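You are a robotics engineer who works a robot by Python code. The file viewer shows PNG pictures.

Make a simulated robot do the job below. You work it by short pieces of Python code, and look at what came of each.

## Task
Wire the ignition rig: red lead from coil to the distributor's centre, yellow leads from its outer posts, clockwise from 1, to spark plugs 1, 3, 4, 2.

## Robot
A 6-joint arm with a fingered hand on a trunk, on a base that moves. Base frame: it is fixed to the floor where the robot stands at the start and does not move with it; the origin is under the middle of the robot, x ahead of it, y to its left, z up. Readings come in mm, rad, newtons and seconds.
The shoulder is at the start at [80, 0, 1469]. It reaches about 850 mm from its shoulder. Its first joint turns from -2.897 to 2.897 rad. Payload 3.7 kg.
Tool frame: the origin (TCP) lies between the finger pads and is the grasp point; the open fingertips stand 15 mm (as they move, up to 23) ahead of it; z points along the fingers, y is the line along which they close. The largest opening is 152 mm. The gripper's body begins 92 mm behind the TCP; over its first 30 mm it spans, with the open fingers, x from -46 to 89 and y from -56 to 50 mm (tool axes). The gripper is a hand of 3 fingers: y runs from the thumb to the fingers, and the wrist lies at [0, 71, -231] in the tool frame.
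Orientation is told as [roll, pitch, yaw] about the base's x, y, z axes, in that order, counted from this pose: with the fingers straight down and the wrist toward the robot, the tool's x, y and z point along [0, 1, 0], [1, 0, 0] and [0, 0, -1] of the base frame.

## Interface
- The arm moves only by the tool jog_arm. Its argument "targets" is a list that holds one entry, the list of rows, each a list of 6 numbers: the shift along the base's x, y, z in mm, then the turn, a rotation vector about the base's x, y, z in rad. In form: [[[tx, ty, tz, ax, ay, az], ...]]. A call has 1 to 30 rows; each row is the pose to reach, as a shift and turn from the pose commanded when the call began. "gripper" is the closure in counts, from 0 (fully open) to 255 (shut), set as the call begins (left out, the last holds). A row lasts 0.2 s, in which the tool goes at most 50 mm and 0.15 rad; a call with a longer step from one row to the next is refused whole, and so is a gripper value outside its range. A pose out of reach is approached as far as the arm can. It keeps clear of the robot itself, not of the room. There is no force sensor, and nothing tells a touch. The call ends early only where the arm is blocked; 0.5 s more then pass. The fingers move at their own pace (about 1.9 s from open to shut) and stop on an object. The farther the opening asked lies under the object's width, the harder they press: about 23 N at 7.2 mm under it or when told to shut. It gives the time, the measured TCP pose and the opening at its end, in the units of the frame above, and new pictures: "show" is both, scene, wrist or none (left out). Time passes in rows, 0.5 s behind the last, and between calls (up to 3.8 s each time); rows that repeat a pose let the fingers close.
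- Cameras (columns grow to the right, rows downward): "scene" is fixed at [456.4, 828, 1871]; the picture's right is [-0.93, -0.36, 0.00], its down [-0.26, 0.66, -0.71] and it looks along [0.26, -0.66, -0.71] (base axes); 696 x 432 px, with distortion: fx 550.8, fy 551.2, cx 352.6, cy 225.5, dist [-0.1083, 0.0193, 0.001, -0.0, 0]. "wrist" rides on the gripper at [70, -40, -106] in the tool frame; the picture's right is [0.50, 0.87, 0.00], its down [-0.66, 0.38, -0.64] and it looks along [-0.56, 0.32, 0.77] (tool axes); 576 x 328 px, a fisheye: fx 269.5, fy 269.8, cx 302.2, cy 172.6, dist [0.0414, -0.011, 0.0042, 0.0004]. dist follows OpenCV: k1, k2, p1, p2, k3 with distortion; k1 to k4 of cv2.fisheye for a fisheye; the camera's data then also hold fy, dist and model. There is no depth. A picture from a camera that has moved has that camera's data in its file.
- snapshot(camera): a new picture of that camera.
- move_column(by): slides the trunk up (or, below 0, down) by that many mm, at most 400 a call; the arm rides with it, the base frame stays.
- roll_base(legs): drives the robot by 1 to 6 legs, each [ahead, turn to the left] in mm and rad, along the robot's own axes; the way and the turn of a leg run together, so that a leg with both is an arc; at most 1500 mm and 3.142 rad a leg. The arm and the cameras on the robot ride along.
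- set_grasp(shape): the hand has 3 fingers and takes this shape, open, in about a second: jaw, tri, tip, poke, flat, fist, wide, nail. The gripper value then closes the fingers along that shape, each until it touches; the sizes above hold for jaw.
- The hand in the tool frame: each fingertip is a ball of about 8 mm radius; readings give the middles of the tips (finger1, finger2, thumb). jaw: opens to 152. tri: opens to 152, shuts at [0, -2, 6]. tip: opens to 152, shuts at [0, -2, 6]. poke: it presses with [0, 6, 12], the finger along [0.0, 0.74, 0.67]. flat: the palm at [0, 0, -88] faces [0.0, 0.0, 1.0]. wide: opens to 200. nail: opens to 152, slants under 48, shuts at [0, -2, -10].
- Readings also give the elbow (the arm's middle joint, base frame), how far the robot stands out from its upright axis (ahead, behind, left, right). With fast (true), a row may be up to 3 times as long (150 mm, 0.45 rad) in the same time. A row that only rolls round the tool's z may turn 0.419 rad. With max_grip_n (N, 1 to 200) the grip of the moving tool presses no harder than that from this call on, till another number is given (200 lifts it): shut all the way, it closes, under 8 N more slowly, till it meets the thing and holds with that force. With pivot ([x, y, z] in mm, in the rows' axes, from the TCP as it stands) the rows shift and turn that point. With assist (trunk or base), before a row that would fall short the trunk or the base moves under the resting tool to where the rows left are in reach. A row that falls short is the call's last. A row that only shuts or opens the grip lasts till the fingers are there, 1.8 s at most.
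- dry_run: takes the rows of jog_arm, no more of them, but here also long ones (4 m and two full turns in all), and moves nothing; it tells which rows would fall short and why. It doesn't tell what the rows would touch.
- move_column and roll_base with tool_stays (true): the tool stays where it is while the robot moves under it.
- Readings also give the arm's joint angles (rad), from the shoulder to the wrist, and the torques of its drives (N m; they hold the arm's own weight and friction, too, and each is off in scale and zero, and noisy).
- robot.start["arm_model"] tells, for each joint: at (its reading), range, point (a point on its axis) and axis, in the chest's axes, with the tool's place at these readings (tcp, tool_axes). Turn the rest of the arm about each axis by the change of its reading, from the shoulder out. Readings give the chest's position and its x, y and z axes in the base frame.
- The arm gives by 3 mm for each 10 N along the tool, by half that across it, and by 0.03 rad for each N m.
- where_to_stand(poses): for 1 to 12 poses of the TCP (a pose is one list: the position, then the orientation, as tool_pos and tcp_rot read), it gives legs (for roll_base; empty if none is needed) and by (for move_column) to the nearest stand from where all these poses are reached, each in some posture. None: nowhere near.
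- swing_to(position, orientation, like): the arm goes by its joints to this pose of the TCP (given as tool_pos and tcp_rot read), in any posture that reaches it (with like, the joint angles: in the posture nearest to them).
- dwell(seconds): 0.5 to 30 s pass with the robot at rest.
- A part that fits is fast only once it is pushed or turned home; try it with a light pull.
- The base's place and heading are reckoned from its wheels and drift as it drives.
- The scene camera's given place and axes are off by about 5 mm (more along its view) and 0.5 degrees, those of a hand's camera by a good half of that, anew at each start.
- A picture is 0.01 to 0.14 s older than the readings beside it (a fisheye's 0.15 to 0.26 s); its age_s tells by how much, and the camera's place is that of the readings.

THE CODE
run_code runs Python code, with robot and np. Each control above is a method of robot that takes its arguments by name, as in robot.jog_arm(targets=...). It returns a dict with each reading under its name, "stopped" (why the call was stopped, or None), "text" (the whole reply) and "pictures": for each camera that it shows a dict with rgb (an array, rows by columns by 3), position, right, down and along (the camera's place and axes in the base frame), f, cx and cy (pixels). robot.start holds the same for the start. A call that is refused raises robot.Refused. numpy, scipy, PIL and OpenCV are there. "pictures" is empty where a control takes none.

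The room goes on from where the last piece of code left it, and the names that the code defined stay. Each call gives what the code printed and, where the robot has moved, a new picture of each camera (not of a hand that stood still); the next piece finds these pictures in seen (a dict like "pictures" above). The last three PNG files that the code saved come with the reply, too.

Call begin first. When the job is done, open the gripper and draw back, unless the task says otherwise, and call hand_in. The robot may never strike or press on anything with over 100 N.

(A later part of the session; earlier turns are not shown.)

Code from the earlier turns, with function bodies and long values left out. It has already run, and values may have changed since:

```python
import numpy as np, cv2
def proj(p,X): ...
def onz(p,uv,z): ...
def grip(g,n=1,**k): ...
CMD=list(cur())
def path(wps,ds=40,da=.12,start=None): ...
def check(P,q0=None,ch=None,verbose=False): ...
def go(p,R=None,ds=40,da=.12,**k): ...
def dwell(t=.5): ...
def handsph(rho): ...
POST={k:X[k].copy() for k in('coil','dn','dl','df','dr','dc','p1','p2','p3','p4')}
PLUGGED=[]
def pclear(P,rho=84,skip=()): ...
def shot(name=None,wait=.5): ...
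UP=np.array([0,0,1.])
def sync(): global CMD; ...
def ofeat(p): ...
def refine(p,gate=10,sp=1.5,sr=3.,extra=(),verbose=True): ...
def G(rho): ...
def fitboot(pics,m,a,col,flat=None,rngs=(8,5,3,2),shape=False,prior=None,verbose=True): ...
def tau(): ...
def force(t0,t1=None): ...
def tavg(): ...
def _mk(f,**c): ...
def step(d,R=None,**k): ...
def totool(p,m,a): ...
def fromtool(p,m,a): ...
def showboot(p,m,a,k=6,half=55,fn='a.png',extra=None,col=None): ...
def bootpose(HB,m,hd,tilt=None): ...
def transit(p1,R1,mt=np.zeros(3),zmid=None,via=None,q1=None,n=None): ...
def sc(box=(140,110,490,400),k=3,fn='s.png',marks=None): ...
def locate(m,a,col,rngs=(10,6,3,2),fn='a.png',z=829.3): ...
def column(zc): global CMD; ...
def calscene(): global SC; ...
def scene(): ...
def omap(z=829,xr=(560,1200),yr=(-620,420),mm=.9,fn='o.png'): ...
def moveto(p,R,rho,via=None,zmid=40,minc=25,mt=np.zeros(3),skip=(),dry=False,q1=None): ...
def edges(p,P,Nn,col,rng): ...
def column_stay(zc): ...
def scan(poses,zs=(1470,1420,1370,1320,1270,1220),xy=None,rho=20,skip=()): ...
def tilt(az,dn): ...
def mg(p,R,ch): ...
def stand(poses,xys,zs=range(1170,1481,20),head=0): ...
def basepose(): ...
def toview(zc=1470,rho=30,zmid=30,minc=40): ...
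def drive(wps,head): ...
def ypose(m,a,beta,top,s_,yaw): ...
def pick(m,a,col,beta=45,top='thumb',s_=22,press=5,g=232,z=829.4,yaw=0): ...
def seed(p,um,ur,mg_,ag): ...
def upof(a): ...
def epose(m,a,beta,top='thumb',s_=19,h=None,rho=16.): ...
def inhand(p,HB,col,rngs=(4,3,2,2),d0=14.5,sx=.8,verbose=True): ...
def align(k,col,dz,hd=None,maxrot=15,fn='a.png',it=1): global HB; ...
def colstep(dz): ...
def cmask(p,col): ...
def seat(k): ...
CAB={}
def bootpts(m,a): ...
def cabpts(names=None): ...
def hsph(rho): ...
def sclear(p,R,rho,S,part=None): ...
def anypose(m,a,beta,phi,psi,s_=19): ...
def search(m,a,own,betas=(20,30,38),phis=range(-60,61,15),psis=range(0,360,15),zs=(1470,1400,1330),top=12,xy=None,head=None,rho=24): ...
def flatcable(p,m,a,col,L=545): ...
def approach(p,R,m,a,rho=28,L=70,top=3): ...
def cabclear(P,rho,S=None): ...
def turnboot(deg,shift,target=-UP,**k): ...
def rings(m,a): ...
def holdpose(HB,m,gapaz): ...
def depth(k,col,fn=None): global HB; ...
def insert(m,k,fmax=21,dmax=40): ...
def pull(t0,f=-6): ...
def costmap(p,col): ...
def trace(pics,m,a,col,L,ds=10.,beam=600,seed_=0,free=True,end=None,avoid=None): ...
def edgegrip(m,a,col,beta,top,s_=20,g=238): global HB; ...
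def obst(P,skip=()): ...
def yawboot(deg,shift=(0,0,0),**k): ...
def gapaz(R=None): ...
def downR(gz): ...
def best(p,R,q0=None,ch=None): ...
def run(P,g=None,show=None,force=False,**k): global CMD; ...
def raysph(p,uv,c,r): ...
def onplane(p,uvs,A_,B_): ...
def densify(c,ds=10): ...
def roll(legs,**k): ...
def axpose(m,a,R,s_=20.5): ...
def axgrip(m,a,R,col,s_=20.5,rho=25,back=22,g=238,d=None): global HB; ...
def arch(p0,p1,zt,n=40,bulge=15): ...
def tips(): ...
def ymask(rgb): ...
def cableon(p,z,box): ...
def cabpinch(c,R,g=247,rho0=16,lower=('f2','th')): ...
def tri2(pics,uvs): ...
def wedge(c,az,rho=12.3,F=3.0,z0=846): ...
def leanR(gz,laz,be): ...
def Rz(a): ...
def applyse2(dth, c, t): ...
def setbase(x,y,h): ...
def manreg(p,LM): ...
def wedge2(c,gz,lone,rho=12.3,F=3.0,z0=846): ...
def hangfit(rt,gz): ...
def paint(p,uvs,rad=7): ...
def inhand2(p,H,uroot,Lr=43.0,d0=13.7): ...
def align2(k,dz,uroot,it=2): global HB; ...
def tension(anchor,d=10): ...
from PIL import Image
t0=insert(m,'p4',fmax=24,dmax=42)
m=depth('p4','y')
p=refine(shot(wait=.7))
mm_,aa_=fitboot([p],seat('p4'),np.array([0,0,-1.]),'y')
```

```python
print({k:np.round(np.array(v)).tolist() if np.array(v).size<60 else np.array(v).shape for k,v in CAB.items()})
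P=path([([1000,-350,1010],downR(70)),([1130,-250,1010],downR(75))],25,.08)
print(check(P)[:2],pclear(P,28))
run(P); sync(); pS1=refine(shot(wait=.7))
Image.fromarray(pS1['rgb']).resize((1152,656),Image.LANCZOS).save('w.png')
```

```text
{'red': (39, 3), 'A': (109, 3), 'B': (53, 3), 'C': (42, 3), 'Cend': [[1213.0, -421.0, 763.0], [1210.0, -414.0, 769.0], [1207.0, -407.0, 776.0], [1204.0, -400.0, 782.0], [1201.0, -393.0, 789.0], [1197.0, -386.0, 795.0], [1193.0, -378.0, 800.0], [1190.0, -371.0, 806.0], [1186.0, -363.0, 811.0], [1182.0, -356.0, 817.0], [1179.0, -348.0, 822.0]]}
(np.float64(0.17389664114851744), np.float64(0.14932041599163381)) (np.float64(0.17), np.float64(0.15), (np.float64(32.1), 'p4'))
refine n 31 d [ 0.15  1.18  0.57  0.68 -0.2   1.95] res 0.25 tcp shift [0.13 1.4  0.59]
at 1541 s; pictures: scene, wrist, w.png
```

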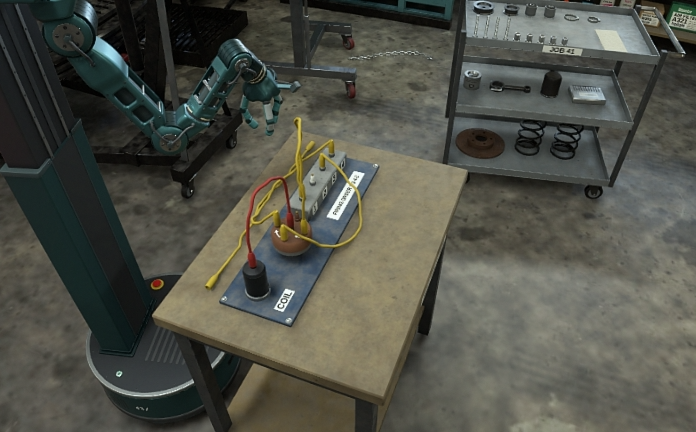

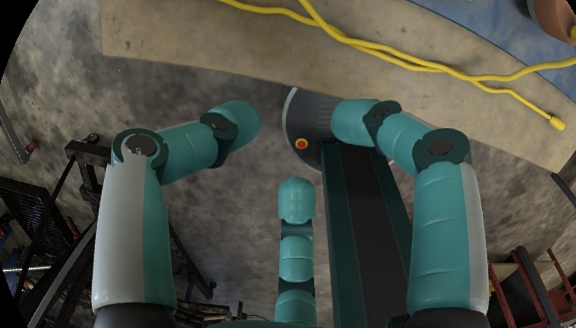

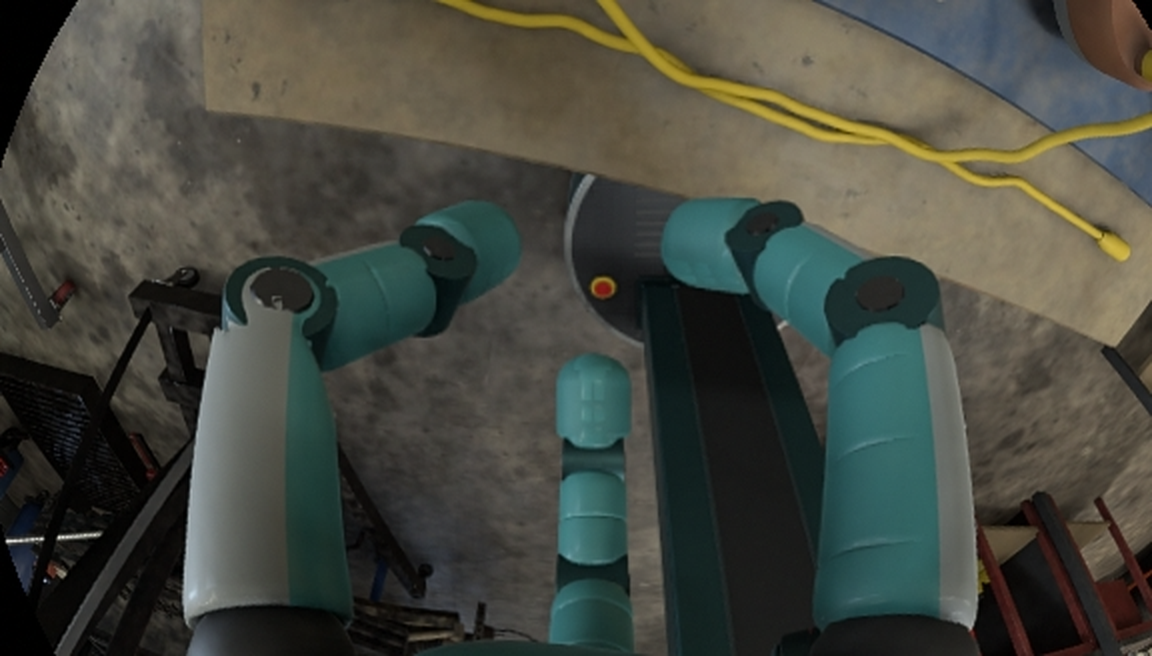

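```python
A=np.array(CAB['A']); print(np.round(A[::6]))
S=scene()
print(type(S), S.keys() if isinstance(S,dict) else None)
sc((230,100,370,260),6,marks=proj(S,np.r_[A[::3],np.array(CAB['red'])[::2]]))
```

```text
[[ 979. -146.  930.]
 [ 977. -152.  989.]
 [ 981. -145. 1046.]
 [ 960. -102. 1081.]
 [ 935.  -60. 1117.]
 [ 908.  -18. 1147.]
 [ 887.   27. 1119.]
 [ 890.   15. 1064.]
 [ 902.   -8. 1011.]
 [ 906.   -1.  952.]
 [ 905.   -5. 1002.]
 [ 904.   -4. 1061.]
 [ 910.  -15. 1120.]
 [ 929.  -52. 1161.]
 [ 956. -104. 1160.]
 [ 974. -138. 1116.]
 [ 980. -149. 1058.]
 [ 980. -149.  998.]
 [ 979. -147.  938.]]
<class 'dict'> dict_keys(['position', 'right', 'down', 'along', 'f', 'cx', 'cy', 'fy', 'dist', 'model', 'age_s', 'rgb', 'tool', 'tips'])
at 1541 s; pictures: s.png
```

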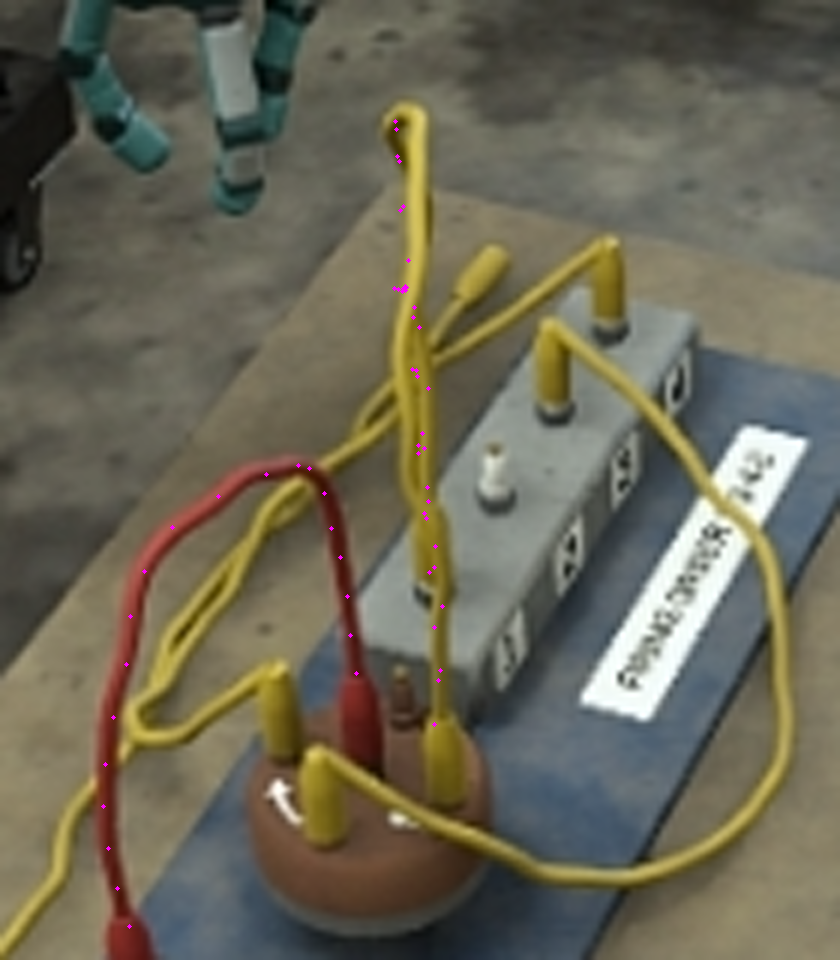

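```python
nA=np.array([-0.885,-0.465,0]); midA=np.array([944,-82,941.])
R=downR(48)
w0=[([1120,-150,1110],downR(60)),(midA-nA*95+[0,0,172],R)]
arc=[(midA+172*(np.sin(t)*nA+np.cos(t)*UP),R) for t in np.radians([0,15,30,45,60])]
P=path(w0+arc,20,.08); print(check(P)[:2],pclear(P,14))
print(scan([w0[1]]+arc,zs=(1470,1440,1420,1400,1375),rho=14))
```

```text
(np.float64(-0.25934527959163933), np.float64(0.11510713999882638)) (np.float64(-0.26), np.float64(0.12), (np.float64(144.2), 'dc'))
1470 ['0.11/2.1/152', '0.30/1.7/147', '0.41/1.5/155', '0.45/1.3/159', '0.52/0.9/160', '   --   ']
1440 ['0.02/2.2/152', '0.22/1.8/147', '0.34/1.6/155', '0.42/1.3/159', '0.48/1.0/160', '0.55/0.6/157']
1420 ['   --   ', '0.16/1.8/147', '0.29/1.6/155', '0.40/1.3/159', '0.46/1.1/160', '0.56/0.7/157']
1400 ['   --   ', '0.12/1.8/147', '0.24/1.6/155', '0.38/1.4/159', '0.44/1.1/160', '0.53/0.8/157']
1375 ['   --   ', '0.06/1.8/147', '0.19/1.6/155', '0.35/1.4/159', '0.41/1.1/160', '0.49/0.8/157']
None
at 1541 s; pictures: none, as the robot has not moved
```

```python
column(1470); sync(); grip(238)
w0=[([1070,-170,1100],downR(60)),(midA-nA*80+[0,0,172],R)]
P=path(w0,20,.08); print(check(P)[:2],pclear(P,14)); run(P); t0=tau()
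sc((200,40,420,280),4,fn='s0.png')
P=path(arc[:3],10,.08); run(P); print(force(t0)); sc((200,40,420,280),4,fn='s1.png')
P=path(arc[3:],10,.08); run(P); dwell(1); sc((200,40,420,280),4,fn='s2.png')
```

```text
(np.float64(0.1330862862641642), np.float64(0.05296729968700824)) (np.float64(0.13), np.float64(0.05), (np.float64(149.8), 'df'))
[-1.11 -0.98 -8.5 ]
at 1555 s; pictures: scene, wrist, s0.png, s1.png, s2.png
```

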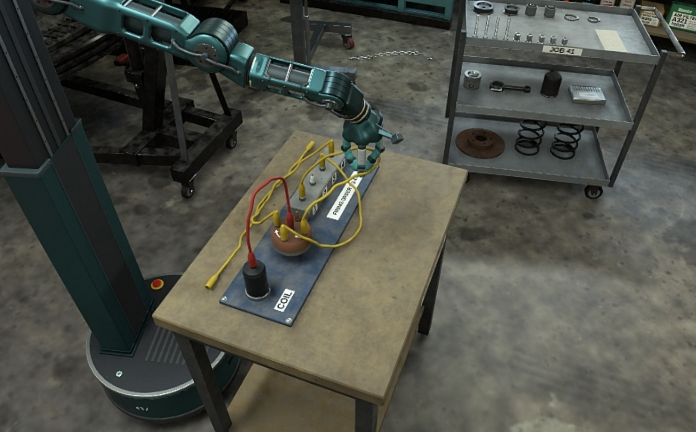

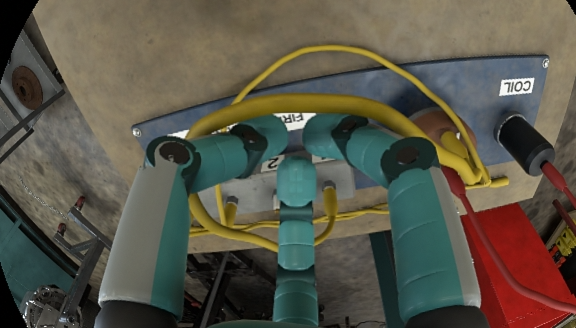

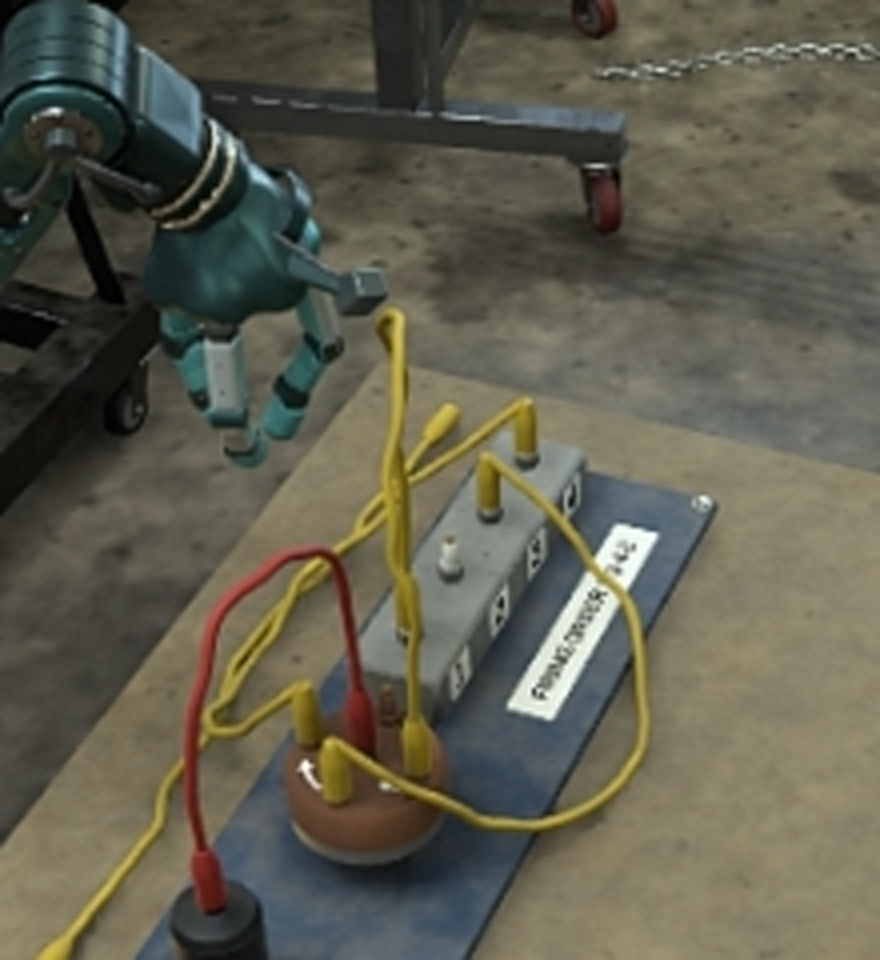

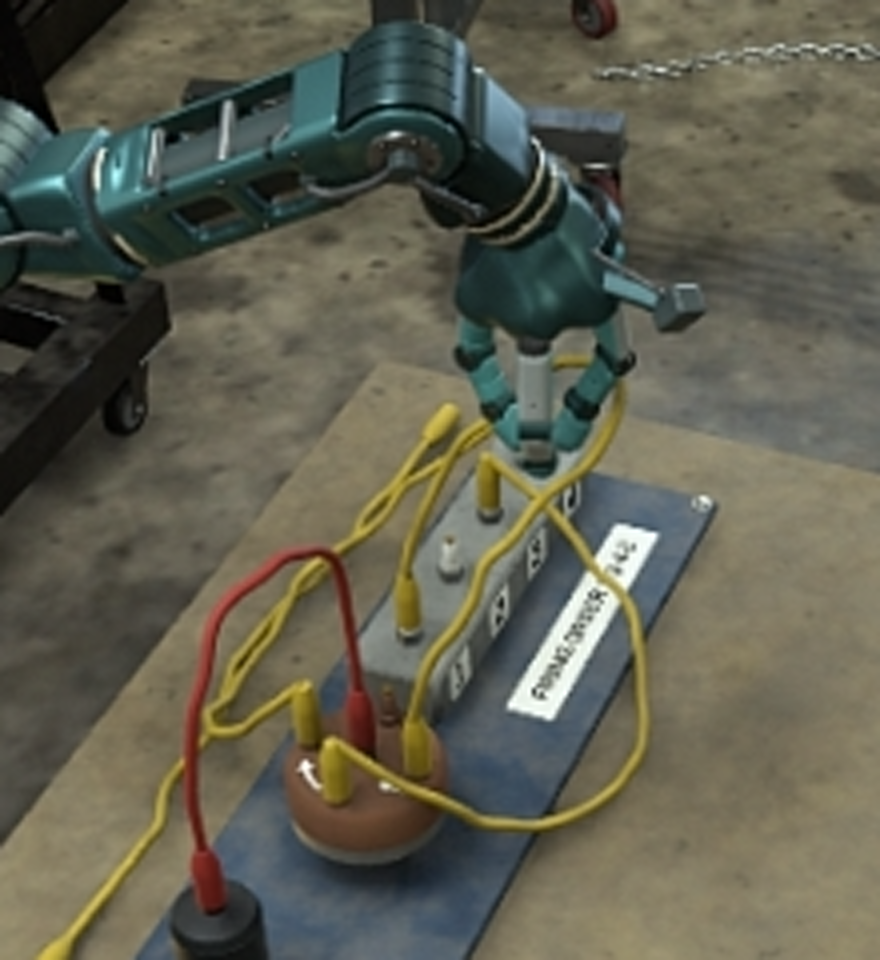

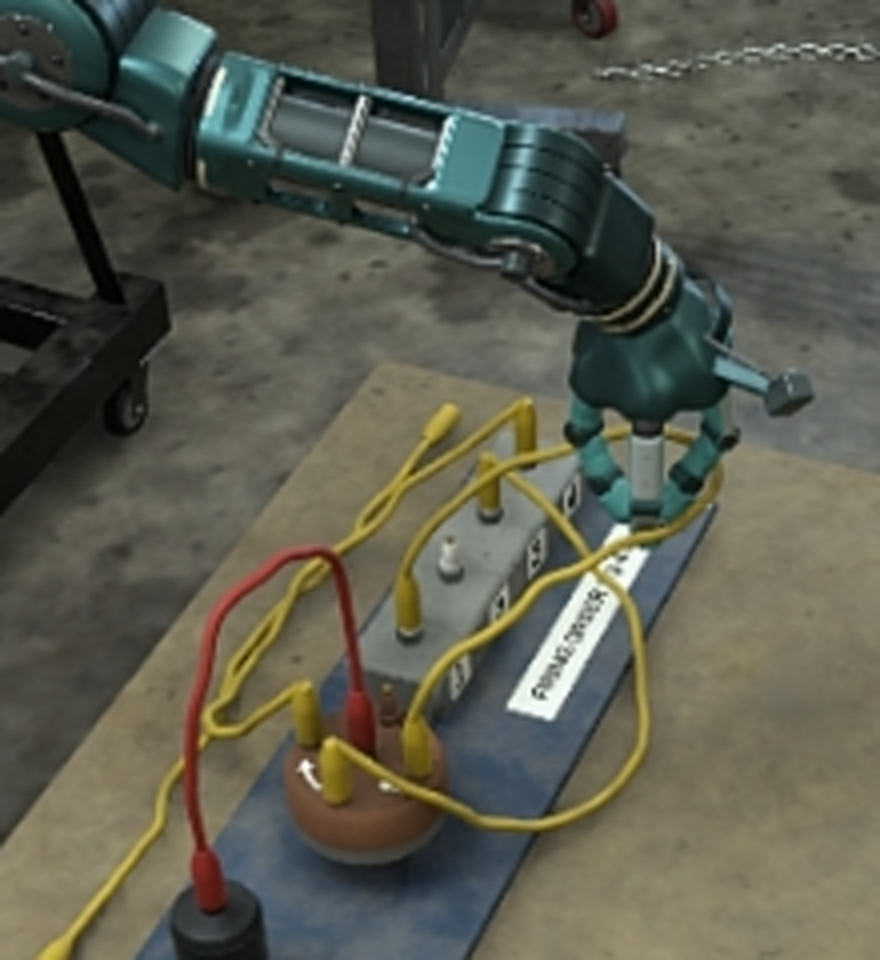

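```python
arc2=[(midA+r_*(np.sin(t)*nA+np.cos(t)*UP),R) for t,r_ in zip(np.radians([72,84,95]),[168,160,150])]
print(scan(arc2,zs=(1470,1420,1380),rho=14))
B_=np.array(CAB['B']); print(np.round(B_[::5]))
```

```text
1470 ['   --   ', '   --   ', '   --   ']
1420 ['   --   ', '   --   ', '   --   ']
1380 ['0.50/0.5/144', '   --   ', '   --   ']
None
[[ 942.   30.  952.]
 [ 904.   30.  919.]
 [ 865.   19.  890.]
 [ 828.   -5.  871.]
 [ 800.  -41.  861.]
 [ 800.  -91.  864.]
 [ 822. -133.  874.]
 [ 849. -174.  885.]
 [ 882. -209.  898.]
 [ 918. -240.  911.]
 [ 958. -268.  924.]]
at 1555 s; pictures: none, as the robot has not moved
```

```python
print(CMD[0]); column(1385); sync(); dwell(2); print(CMD[0]); sc((200,40,420,280),4,fn='s0.png')
```

```text
[ 812.17 -151.26 1027.  ]
[ 812.07 -151.98  942.3 ]
at 1559 s; pictures: scene, wrist, s0.png
```

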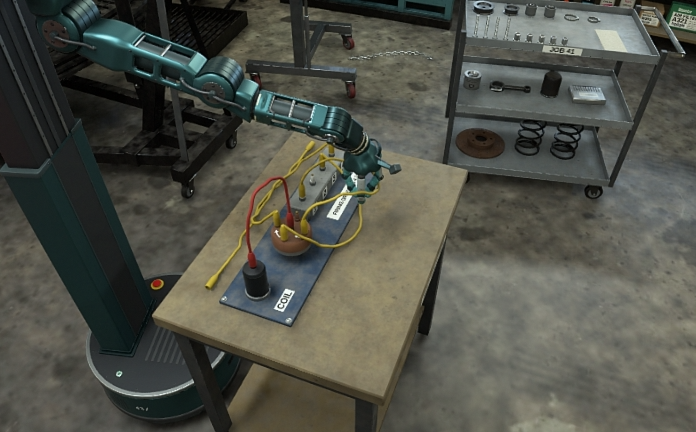

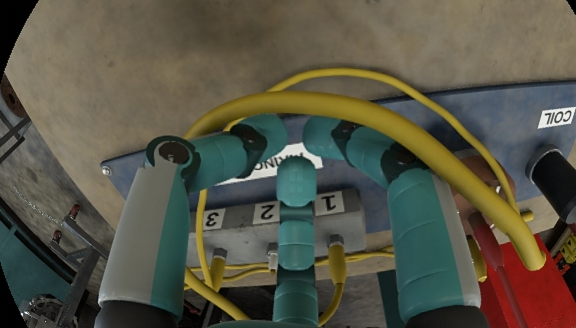

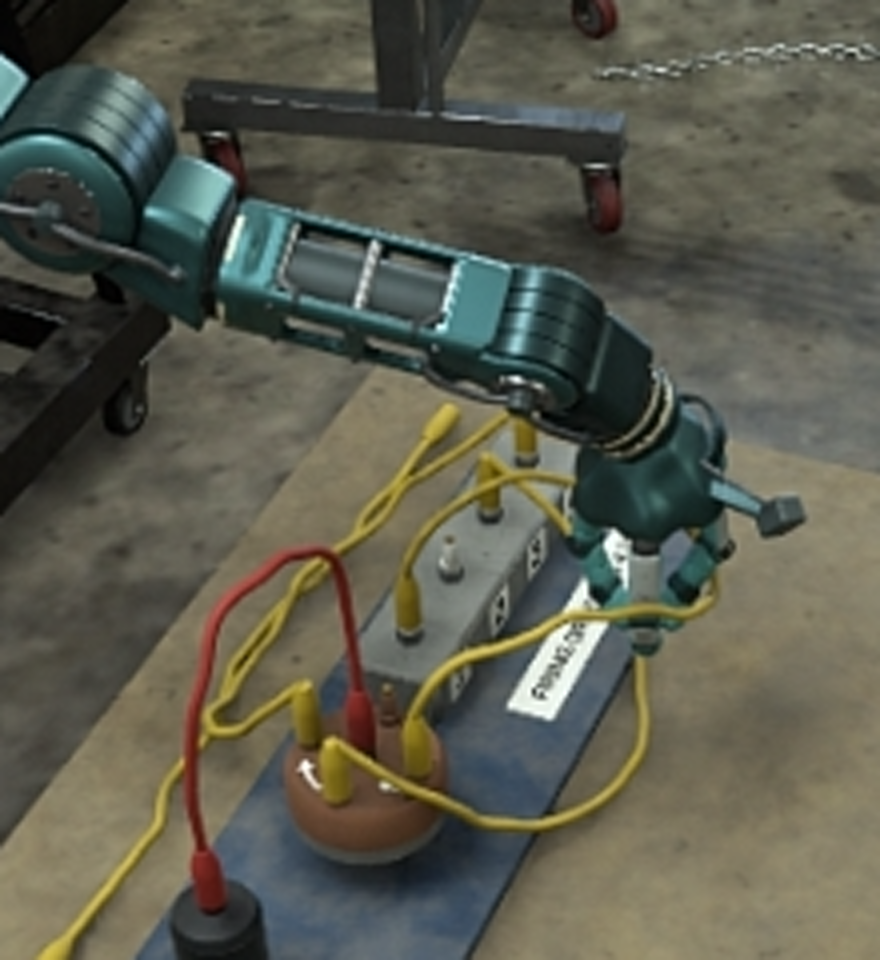

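```python
column(1470); sync(); dwell(1); sc((200,40,420,280),4,fn='s0.png')
P=path(arc[3::-1]+[(midA-nA*80+[0,0,172],R)],10,.08); print(check(P)[:2]); run(P[:len(P)//2]); dwell(1); sc((200,40,420,280),4,fn='s1.png')
run(P[len(P)//2:]); dwell(2); sc((200,40,420,280),4,fn='s2.png')
```

```text
(np.float64(0.13321765672061292), np.float64(0.28636676916888126))
at 1572 s; pictures: scene, wrist, s0.png, s1.png, s2.png
```

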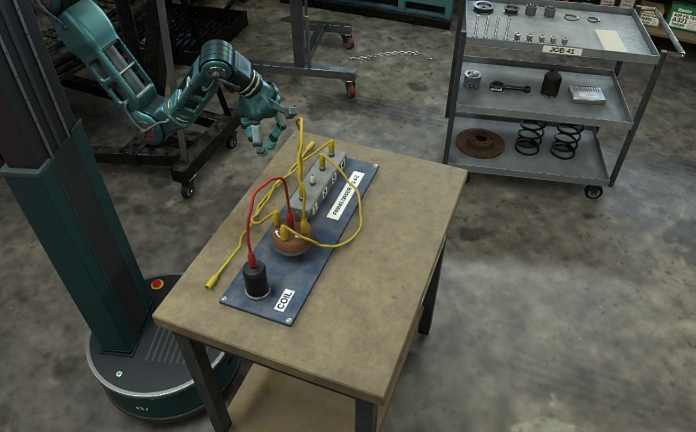

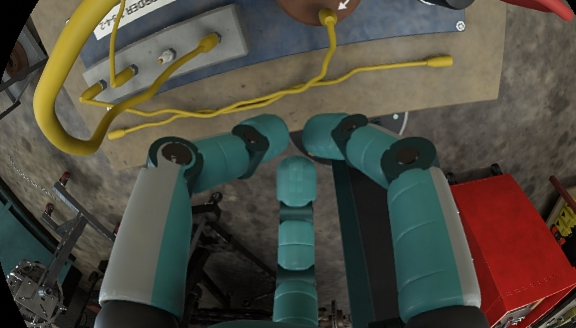

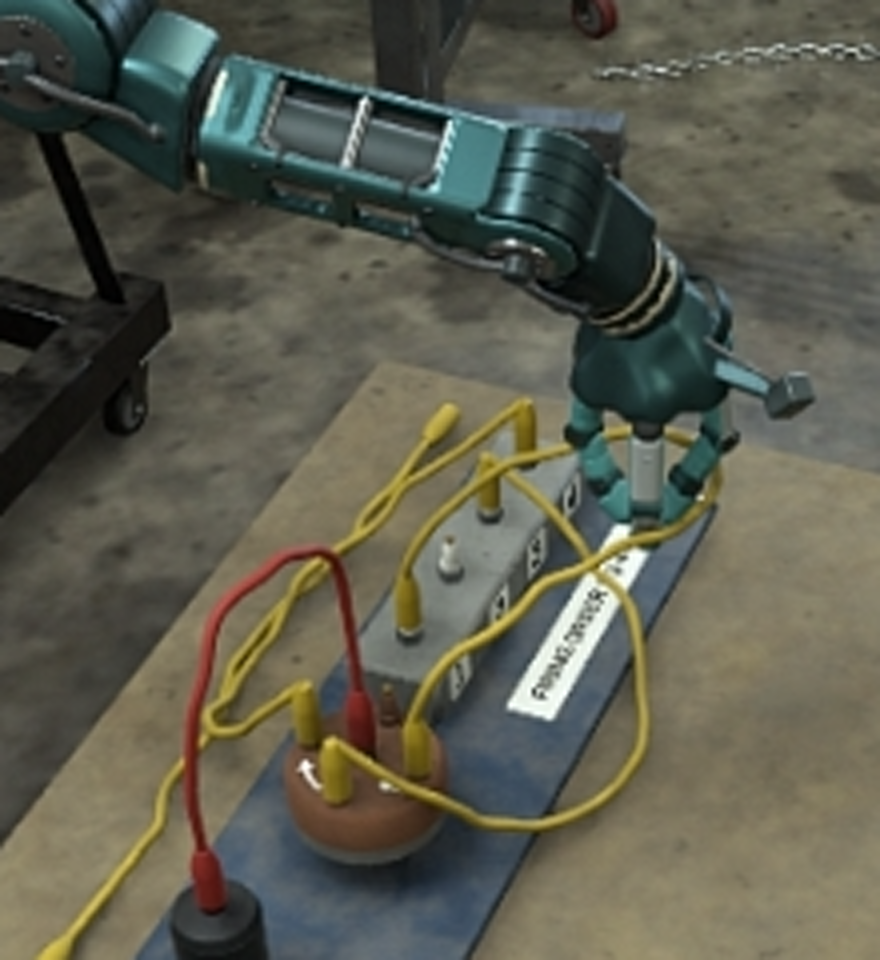

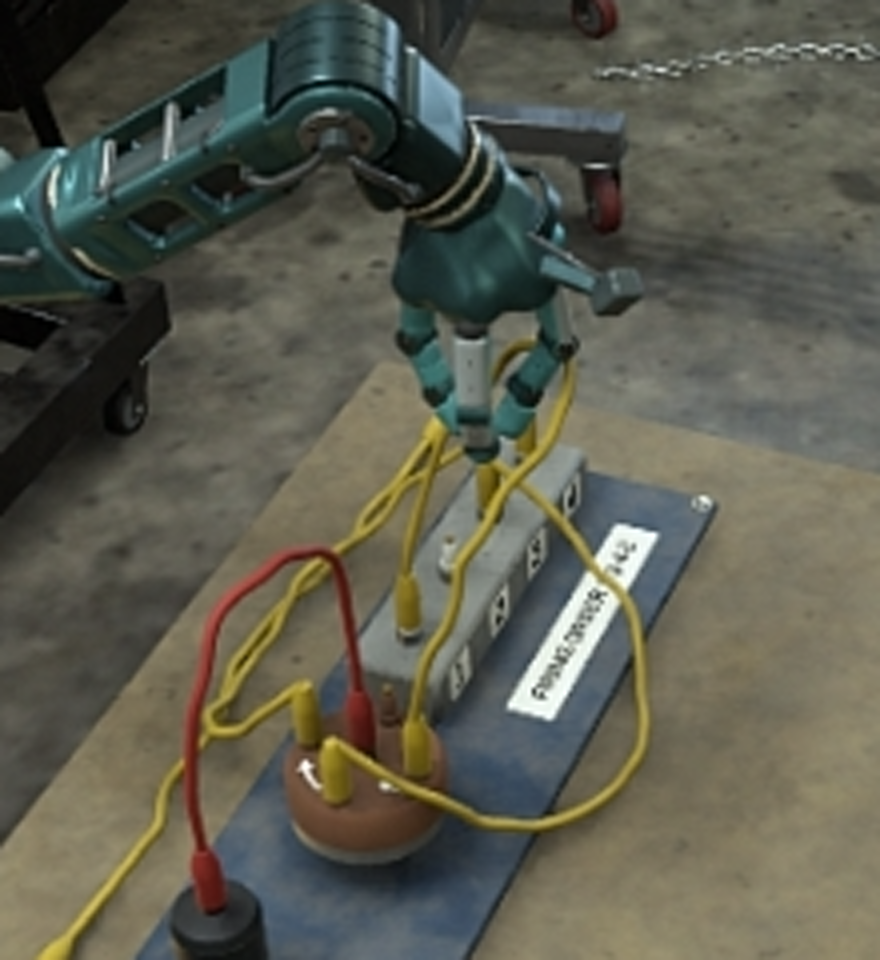

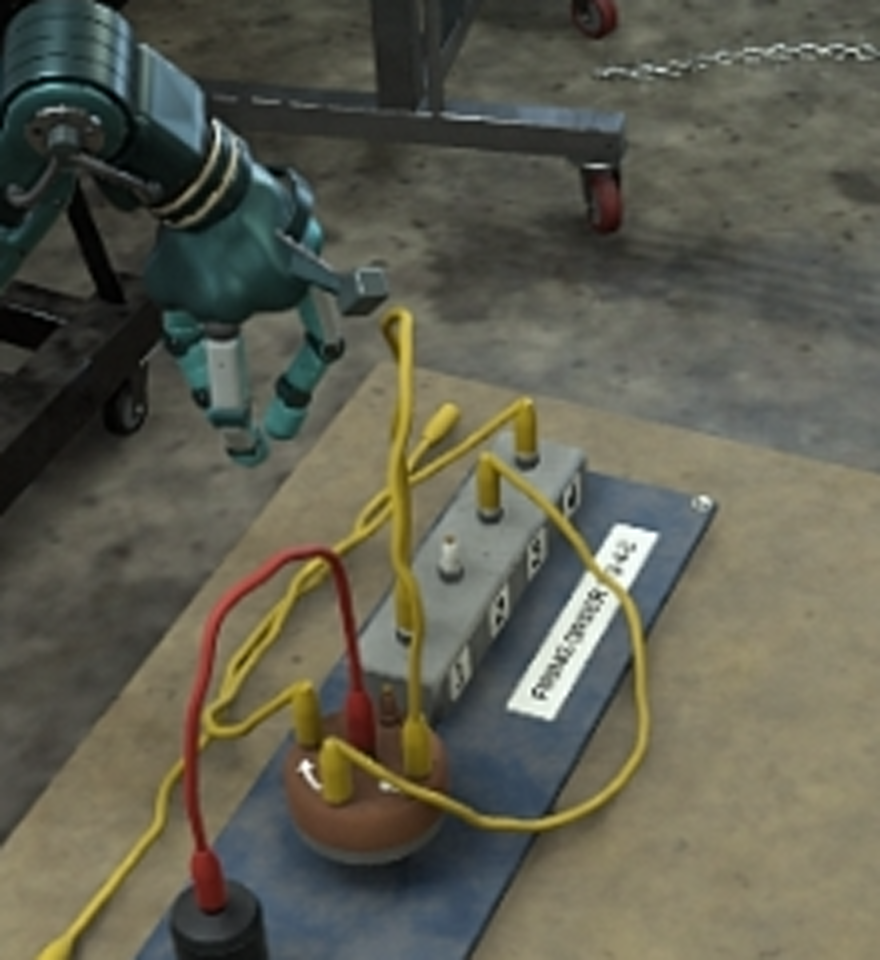

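```python
sync()
for gz in (5,15,58,298):
    print(gz); scan([(np.array([1082,83,832.]),downR(gz)),(np.array([1082,150,832.]),downR(gz)),(np.array([1082,295,832.]),downR(gz))],zs=(1420,1370,1320,1270),rho=12.3)
for gz in (20,30,40):
    print(gz); scan([(np.array([1082,335,790.]),downR(gz)),(np.array([1082,335,866.]),downR(gz))],zs=(1370,1320,1270),rho=25)
```

```text
5
1420 ['0.25/1.7/-3', '0.34/1.7/-3', '0.60/1.3/-3']
1370 ['0.20/1.9/-3', '0.34/1.8/-3', '0.60/1.5/-3']
1320 ['0.16/2.1/-3', '0.36/2.0/-3', '0.53/1.7/-3']
1270 ['0.12/2.2/-3', '0.29/2.1/-3', '0.38/1.8/-3']
15
1420 ['0.28/1.7/-3', '0.36/1.6/-3', '0.64/1.3/-3']
1370 ['0.29/1.9/-3', '0.36/1.8/-3', '0.60/1.5/-3']
1320 ['0.32/2.1/-3', '0.39/2.0/-3', '0.45/1.6/-3']
1270 ['0.28/2.2/-3', '0.35/2.1/-3', '0.31/1.8/-3']
58
1420 ['0.41/1.6/-3', '0.41/1.5/-3', '0.37/0.9/-3']
1370 ['0.36/1.8/-3', '0.26/1.6/-3', '0.20/1.2/-3']
1320 ['0.21/1.9/-3', '0.13/1.8/-3', '0.06/1.4/-3']
1270 ['0.07/2.0/-3', '   --   ', '   --   ']
298
1420 ['0.35/1.6/-3', '0.37/1.6/-3', '0.44/1.4/-3']
1370 ['0.36/1.8/-3', '0.38/1.8/-3', '0.37/1.6/-3']
1320 ['0.37/2.0/-3', '0.41/2.0/-3', '0.31/1.7/-3']
1270 ['0.21/2.1/-3', '0.31/2.1/-3', '0.26/1.9/-3']
20
1370 ['0.69/1.1/-8', '0.46/1.4/35']
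1320 ['0.53/1.3/-8', '0.32/1.6/35']
1270 ['0.39/1.5/-8', '0.19/1.7/35']
30
1370 ['0.60/1.0/-3', '0.37/1.3/36']
1320 ['0.44/1.2/-3', '0.23/1.5/36']
1270 ['0.30/1.4/-3', '0.11/1.6/36']
40
1370 ['0.51/0.9/-8', '0.28/1.3/35']
1320 ['0.35/1.2/-8', '0.14/1.4/35']
1270 ['0.21/1.4/-8', '0.03/1.5/35']
at 1572 s; pictures: scene, wrist
```

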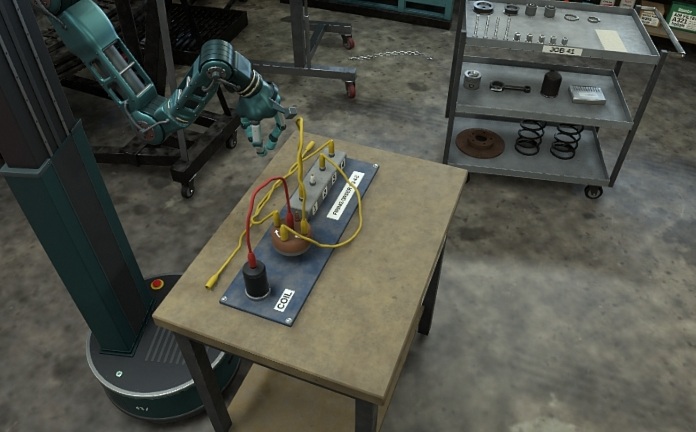

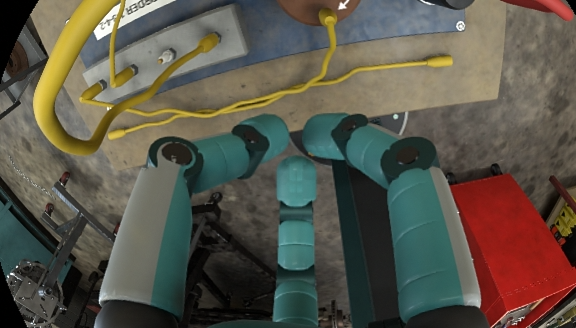

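```python
print(list(obst(np.zeros((1,3)),()).keys()))
def clr(p,R,rho,ex=('table','plate')):
    H=handsph(rho);P=H[:,:3]@R.T+p
    o={k:round(float((v-H[:,3]).min()),1) for k,v in obst(P,()).items() if k not in ex}
    return sorted(o.items(),key=lambda x:x[1])[:2]
for gz in (5,15):
    for y in (83,120,150,200): print(gz,y,clr(np.array([1082,y,832.]),downR(gz),12.3,ex=('table',)))
P=path([([1060,-20,1100],downR(30)),([1100,60,1020],downR(12))],20,.08); print(check(P)[:2],pclear(P,14),cabclear(P,14,cabpts(['red'])))
```

```text
['table', 'plate', 'cap', 'can', 'block', 'coil', 'dn', 'dl', 'df', 'dr', 'dc', 'p1', 'p2', 'p3', 'p4']
5 83 [('plate', 8.2), ('can', 31.7)]
5 120 [('plate', 8.2), ('can', 35.2)]
5 150 [('plate', 8.2), ('can', 27.5)]
5 200 [('plate', 8.2), ('can', 42.0)]
15 83 [('plate', 8.9), ('can', 21.8)]
15 120 [('plate', 8.9), ('can', 28.4)]
15 150 [('plate', 8.9), ('can', 30.1)]
15 200 [('plate', 8.9), ('can', 38.5)]
(np.float64(0.13856752965263874), np.float64(0.058284482898622425)) (np.float64(0.14), np.float64(0.06), (np.float64(115.4), 'df')) [71. 79. 86. 89. 81. 74. 71. 68. 68. 72.]
at 1572 s; pictures: none, as the robot has not moved
```

```python
run(P); column(1380); sync(); go([1095,85,880],downR(8),ds=20); sync()
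p=refine(shot(wait=.7))
W=cableon(p,824.5,(1040,1130,20,200))
for y in range(30,190,10):
    k=np.abs(W[:,1]-y)<3
    if k.sum(): print(y,np.round(np.median(W[k,0]),1),k.sum(),end=' | ')
Image.fromarray(p['rgb']).resize((1152,656),Image.LANCZOS).save('w.png')
```

```text
refine n 9 d [ 0.06  2.14  0.38  2.26 -1.52 -3.29] res 0.22 tcp shift [0.01 2.22 0.31]
60 1079.1 7 | 70 1082.2 83 | 80 1082.6 97 | 90 1083.0 108 | 100 1083.3 116 | 110 1083.4 120 | 120 1083.2 122 | 130 1083.4 121 | 140 1083.5 134 | 150 1083.7 260 | 160 1087.9 162 | 170 1092.2 5 |
at 1579 s; pictures: scene, wrist, w.png
```

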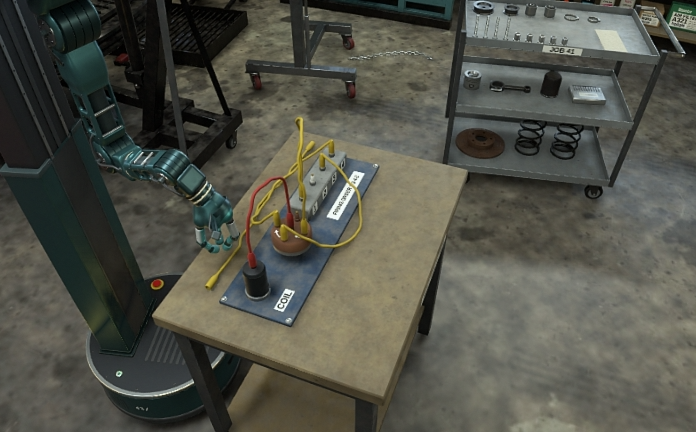

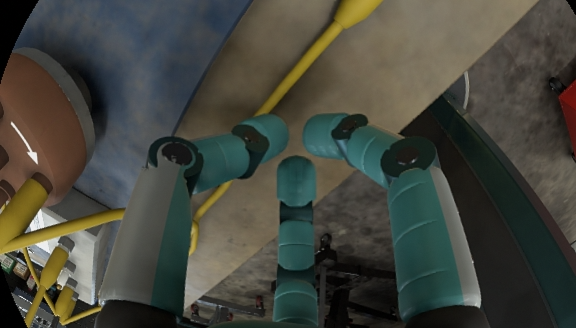

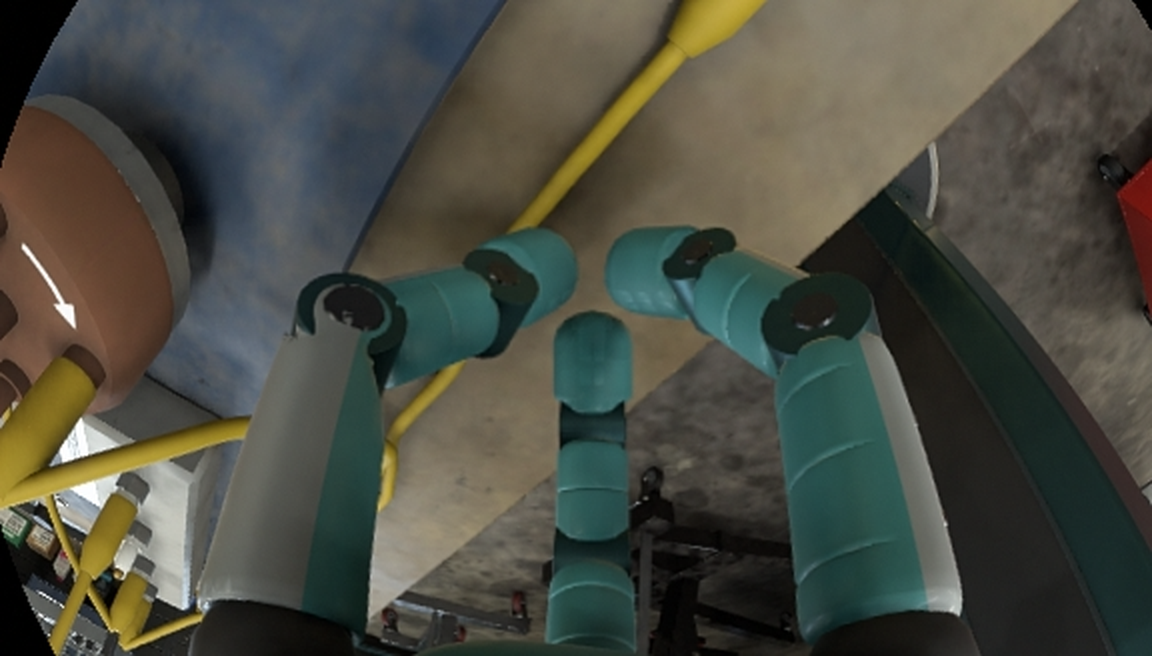

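```python
grip(G(12.3)); go([1085.5,83,858],downR(2),ds=10); sync()
p2_=refine(shot(wait=.7))
for z in (824,826,828):
    a_=cableon(p,z,(1060,1110,75,110)); b_=cableon(p2_,z,(1060,1110,75,110)); print(z,np.median(a_[:,0]).round(1),np.median(b_[:,0]).round(1))
print(p2_['T'][0]-CMD[0])
```

```text
refine n 10 d [-0.56  2.36 -0.34 -2.85  1.89  1.96] res 0.24 tcp shift [-0.63  2.13 -0.22]
824 1083.1 1082.4
826 1082.7 1081.9
828 1082.3 1081.4
[-0.21  2.08 -0.47]
at 1582 s; pictures: scene, wrist
```

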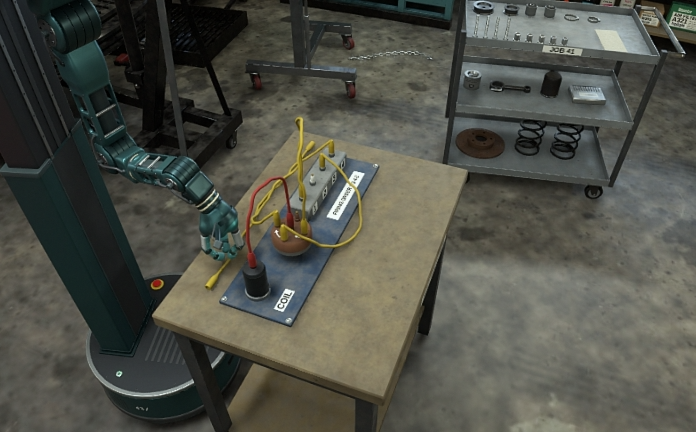

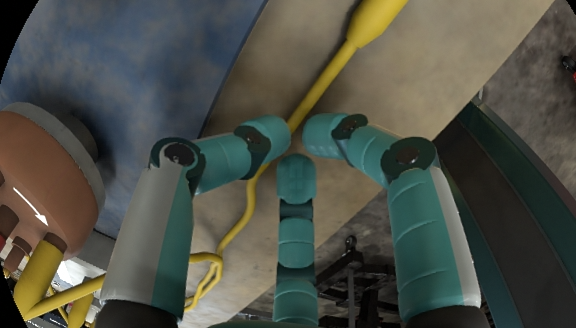

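```python
t0=wedge([1082.5,82],2)
pa=shot(wait=.5)
step([0,40,0],ds=10); print(force(t0)); pb=shot(wait=.5)
Image.fromarray(np.r_[pa['rgb'],pb['rgb']]).resize((864,984),Image.LANCZOS).save('w.png')
```

```text
843.0 -0.7 | 841.5 0.0 | 840.0 0.1 | 838.5 -0.2 | 837.0 3.3 | [[10.8, 5.8, 6.0], [-10.4, 5.6, 6.8], [-0.1, -11.9, 6.2]]
[-0.02 -1.31  1.92]
at 1589 s; pictures: scene, wrist, w.png
```

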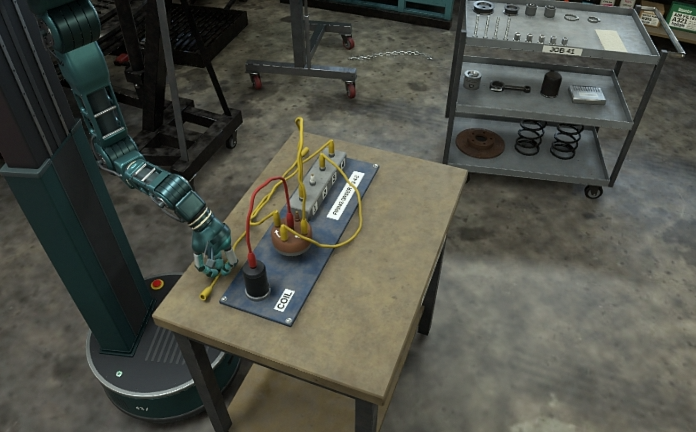

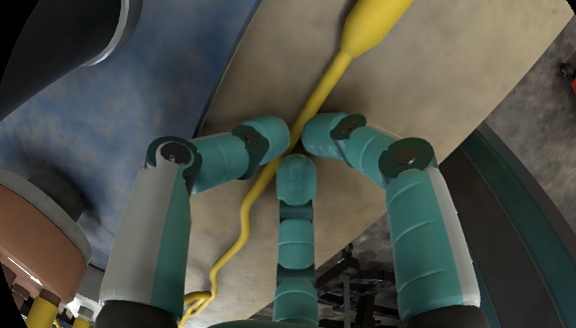

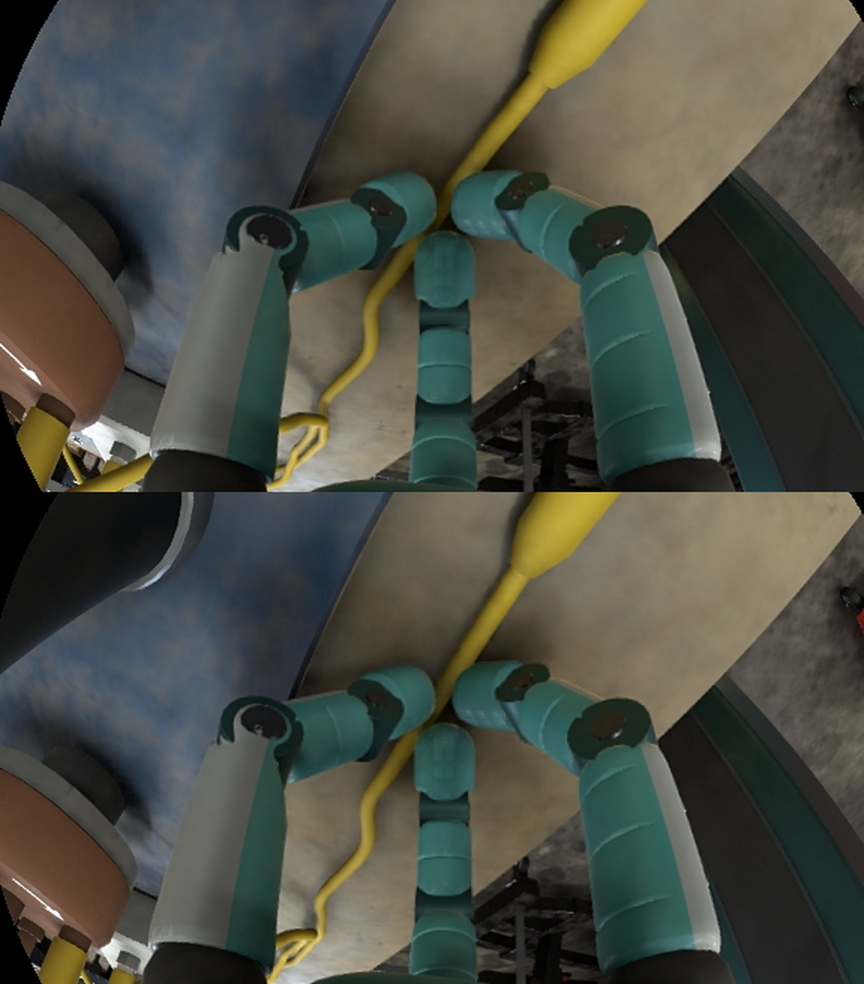

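```python
print('root',onz(pb,(345,54),828)-CMD[0], CMD[0])
for i in range(2):
    step([0,50,0],ds=10); print(force(t0))
pb=shot(wait=.5); print(CMD[0])
sc((140,110,400,340),4)
```

```text
root [-7.66 52.11 -9.  ] [1085.57  122.11  837.  ]
[ 0.46 -0.52  1.24]
[-0.65 -0.25 -2.87]
[1085.57  222.11  837.  ]
at 1592 s; pictures: scene, wrist, s.png
```

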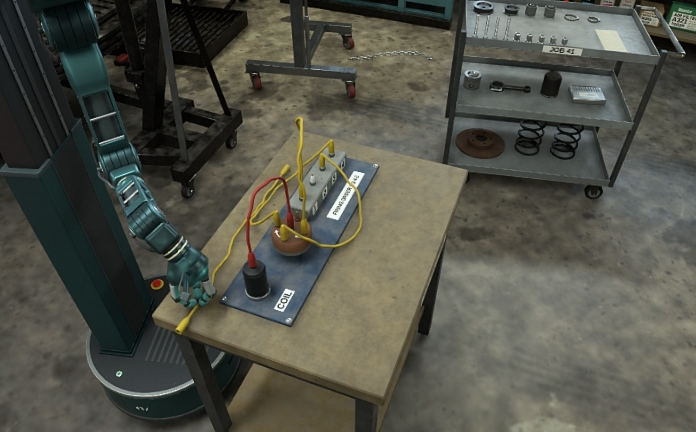

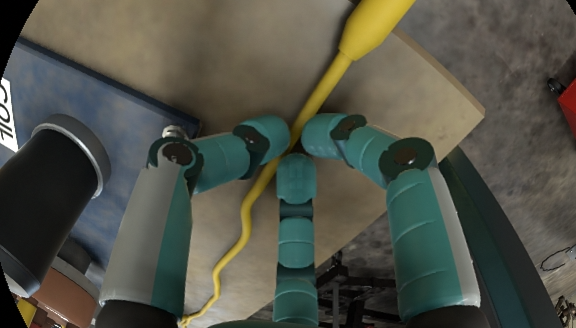

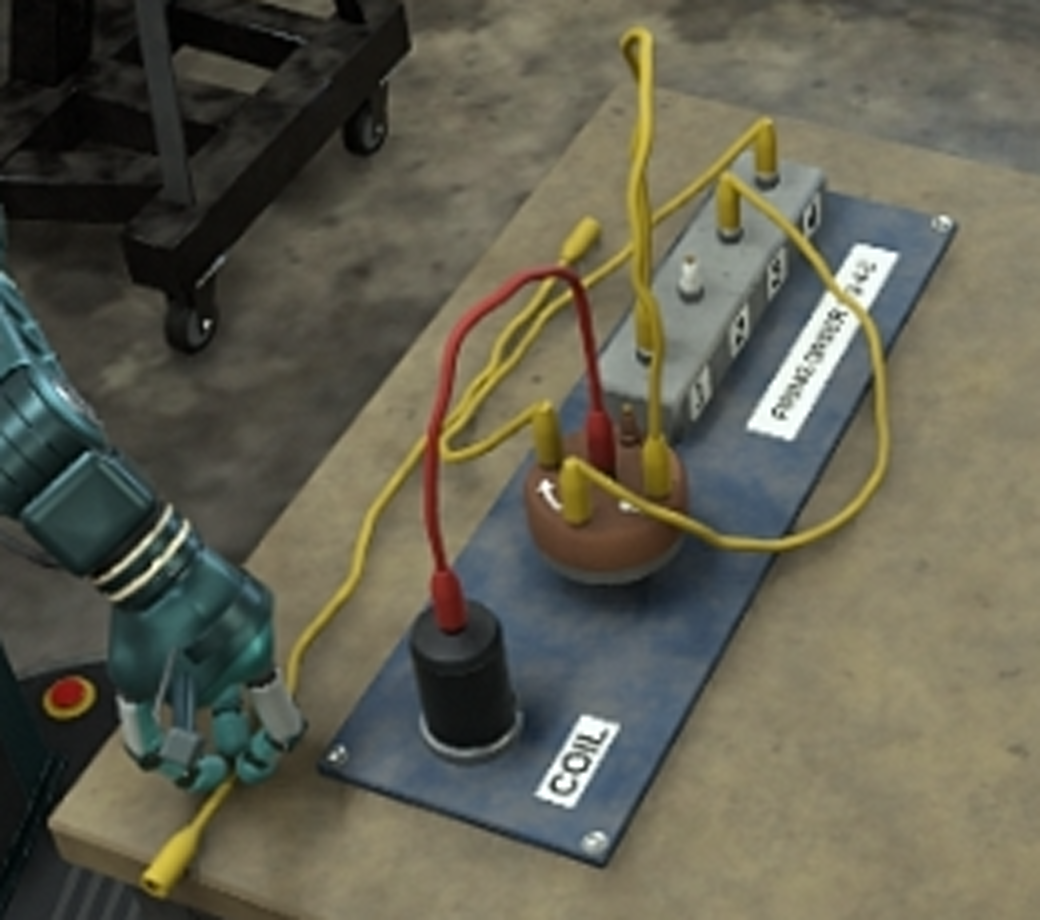

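```python
t1=tau()
step([0,40,0],ds=8); print(force(t1)); pa=shot(wait=.5)
step([0,30,0],ds=5); print(force(t1)); pb=shot(wait=1.5); print(CMD[0])
Image.fromarray(np.r_[pa['rgb'],pb['rgb']]).resize((864,984),Image.LANCZOS).save('w.png')
sc((120,240,280,400),6)
```

```text
[-0.26  0.11 -2.18]
[-0.37 -0.45 -2.47]
[1085.57  292.11  837.  ]
at 1598 s; pictures: scene, wrist, w.png, s.png
```

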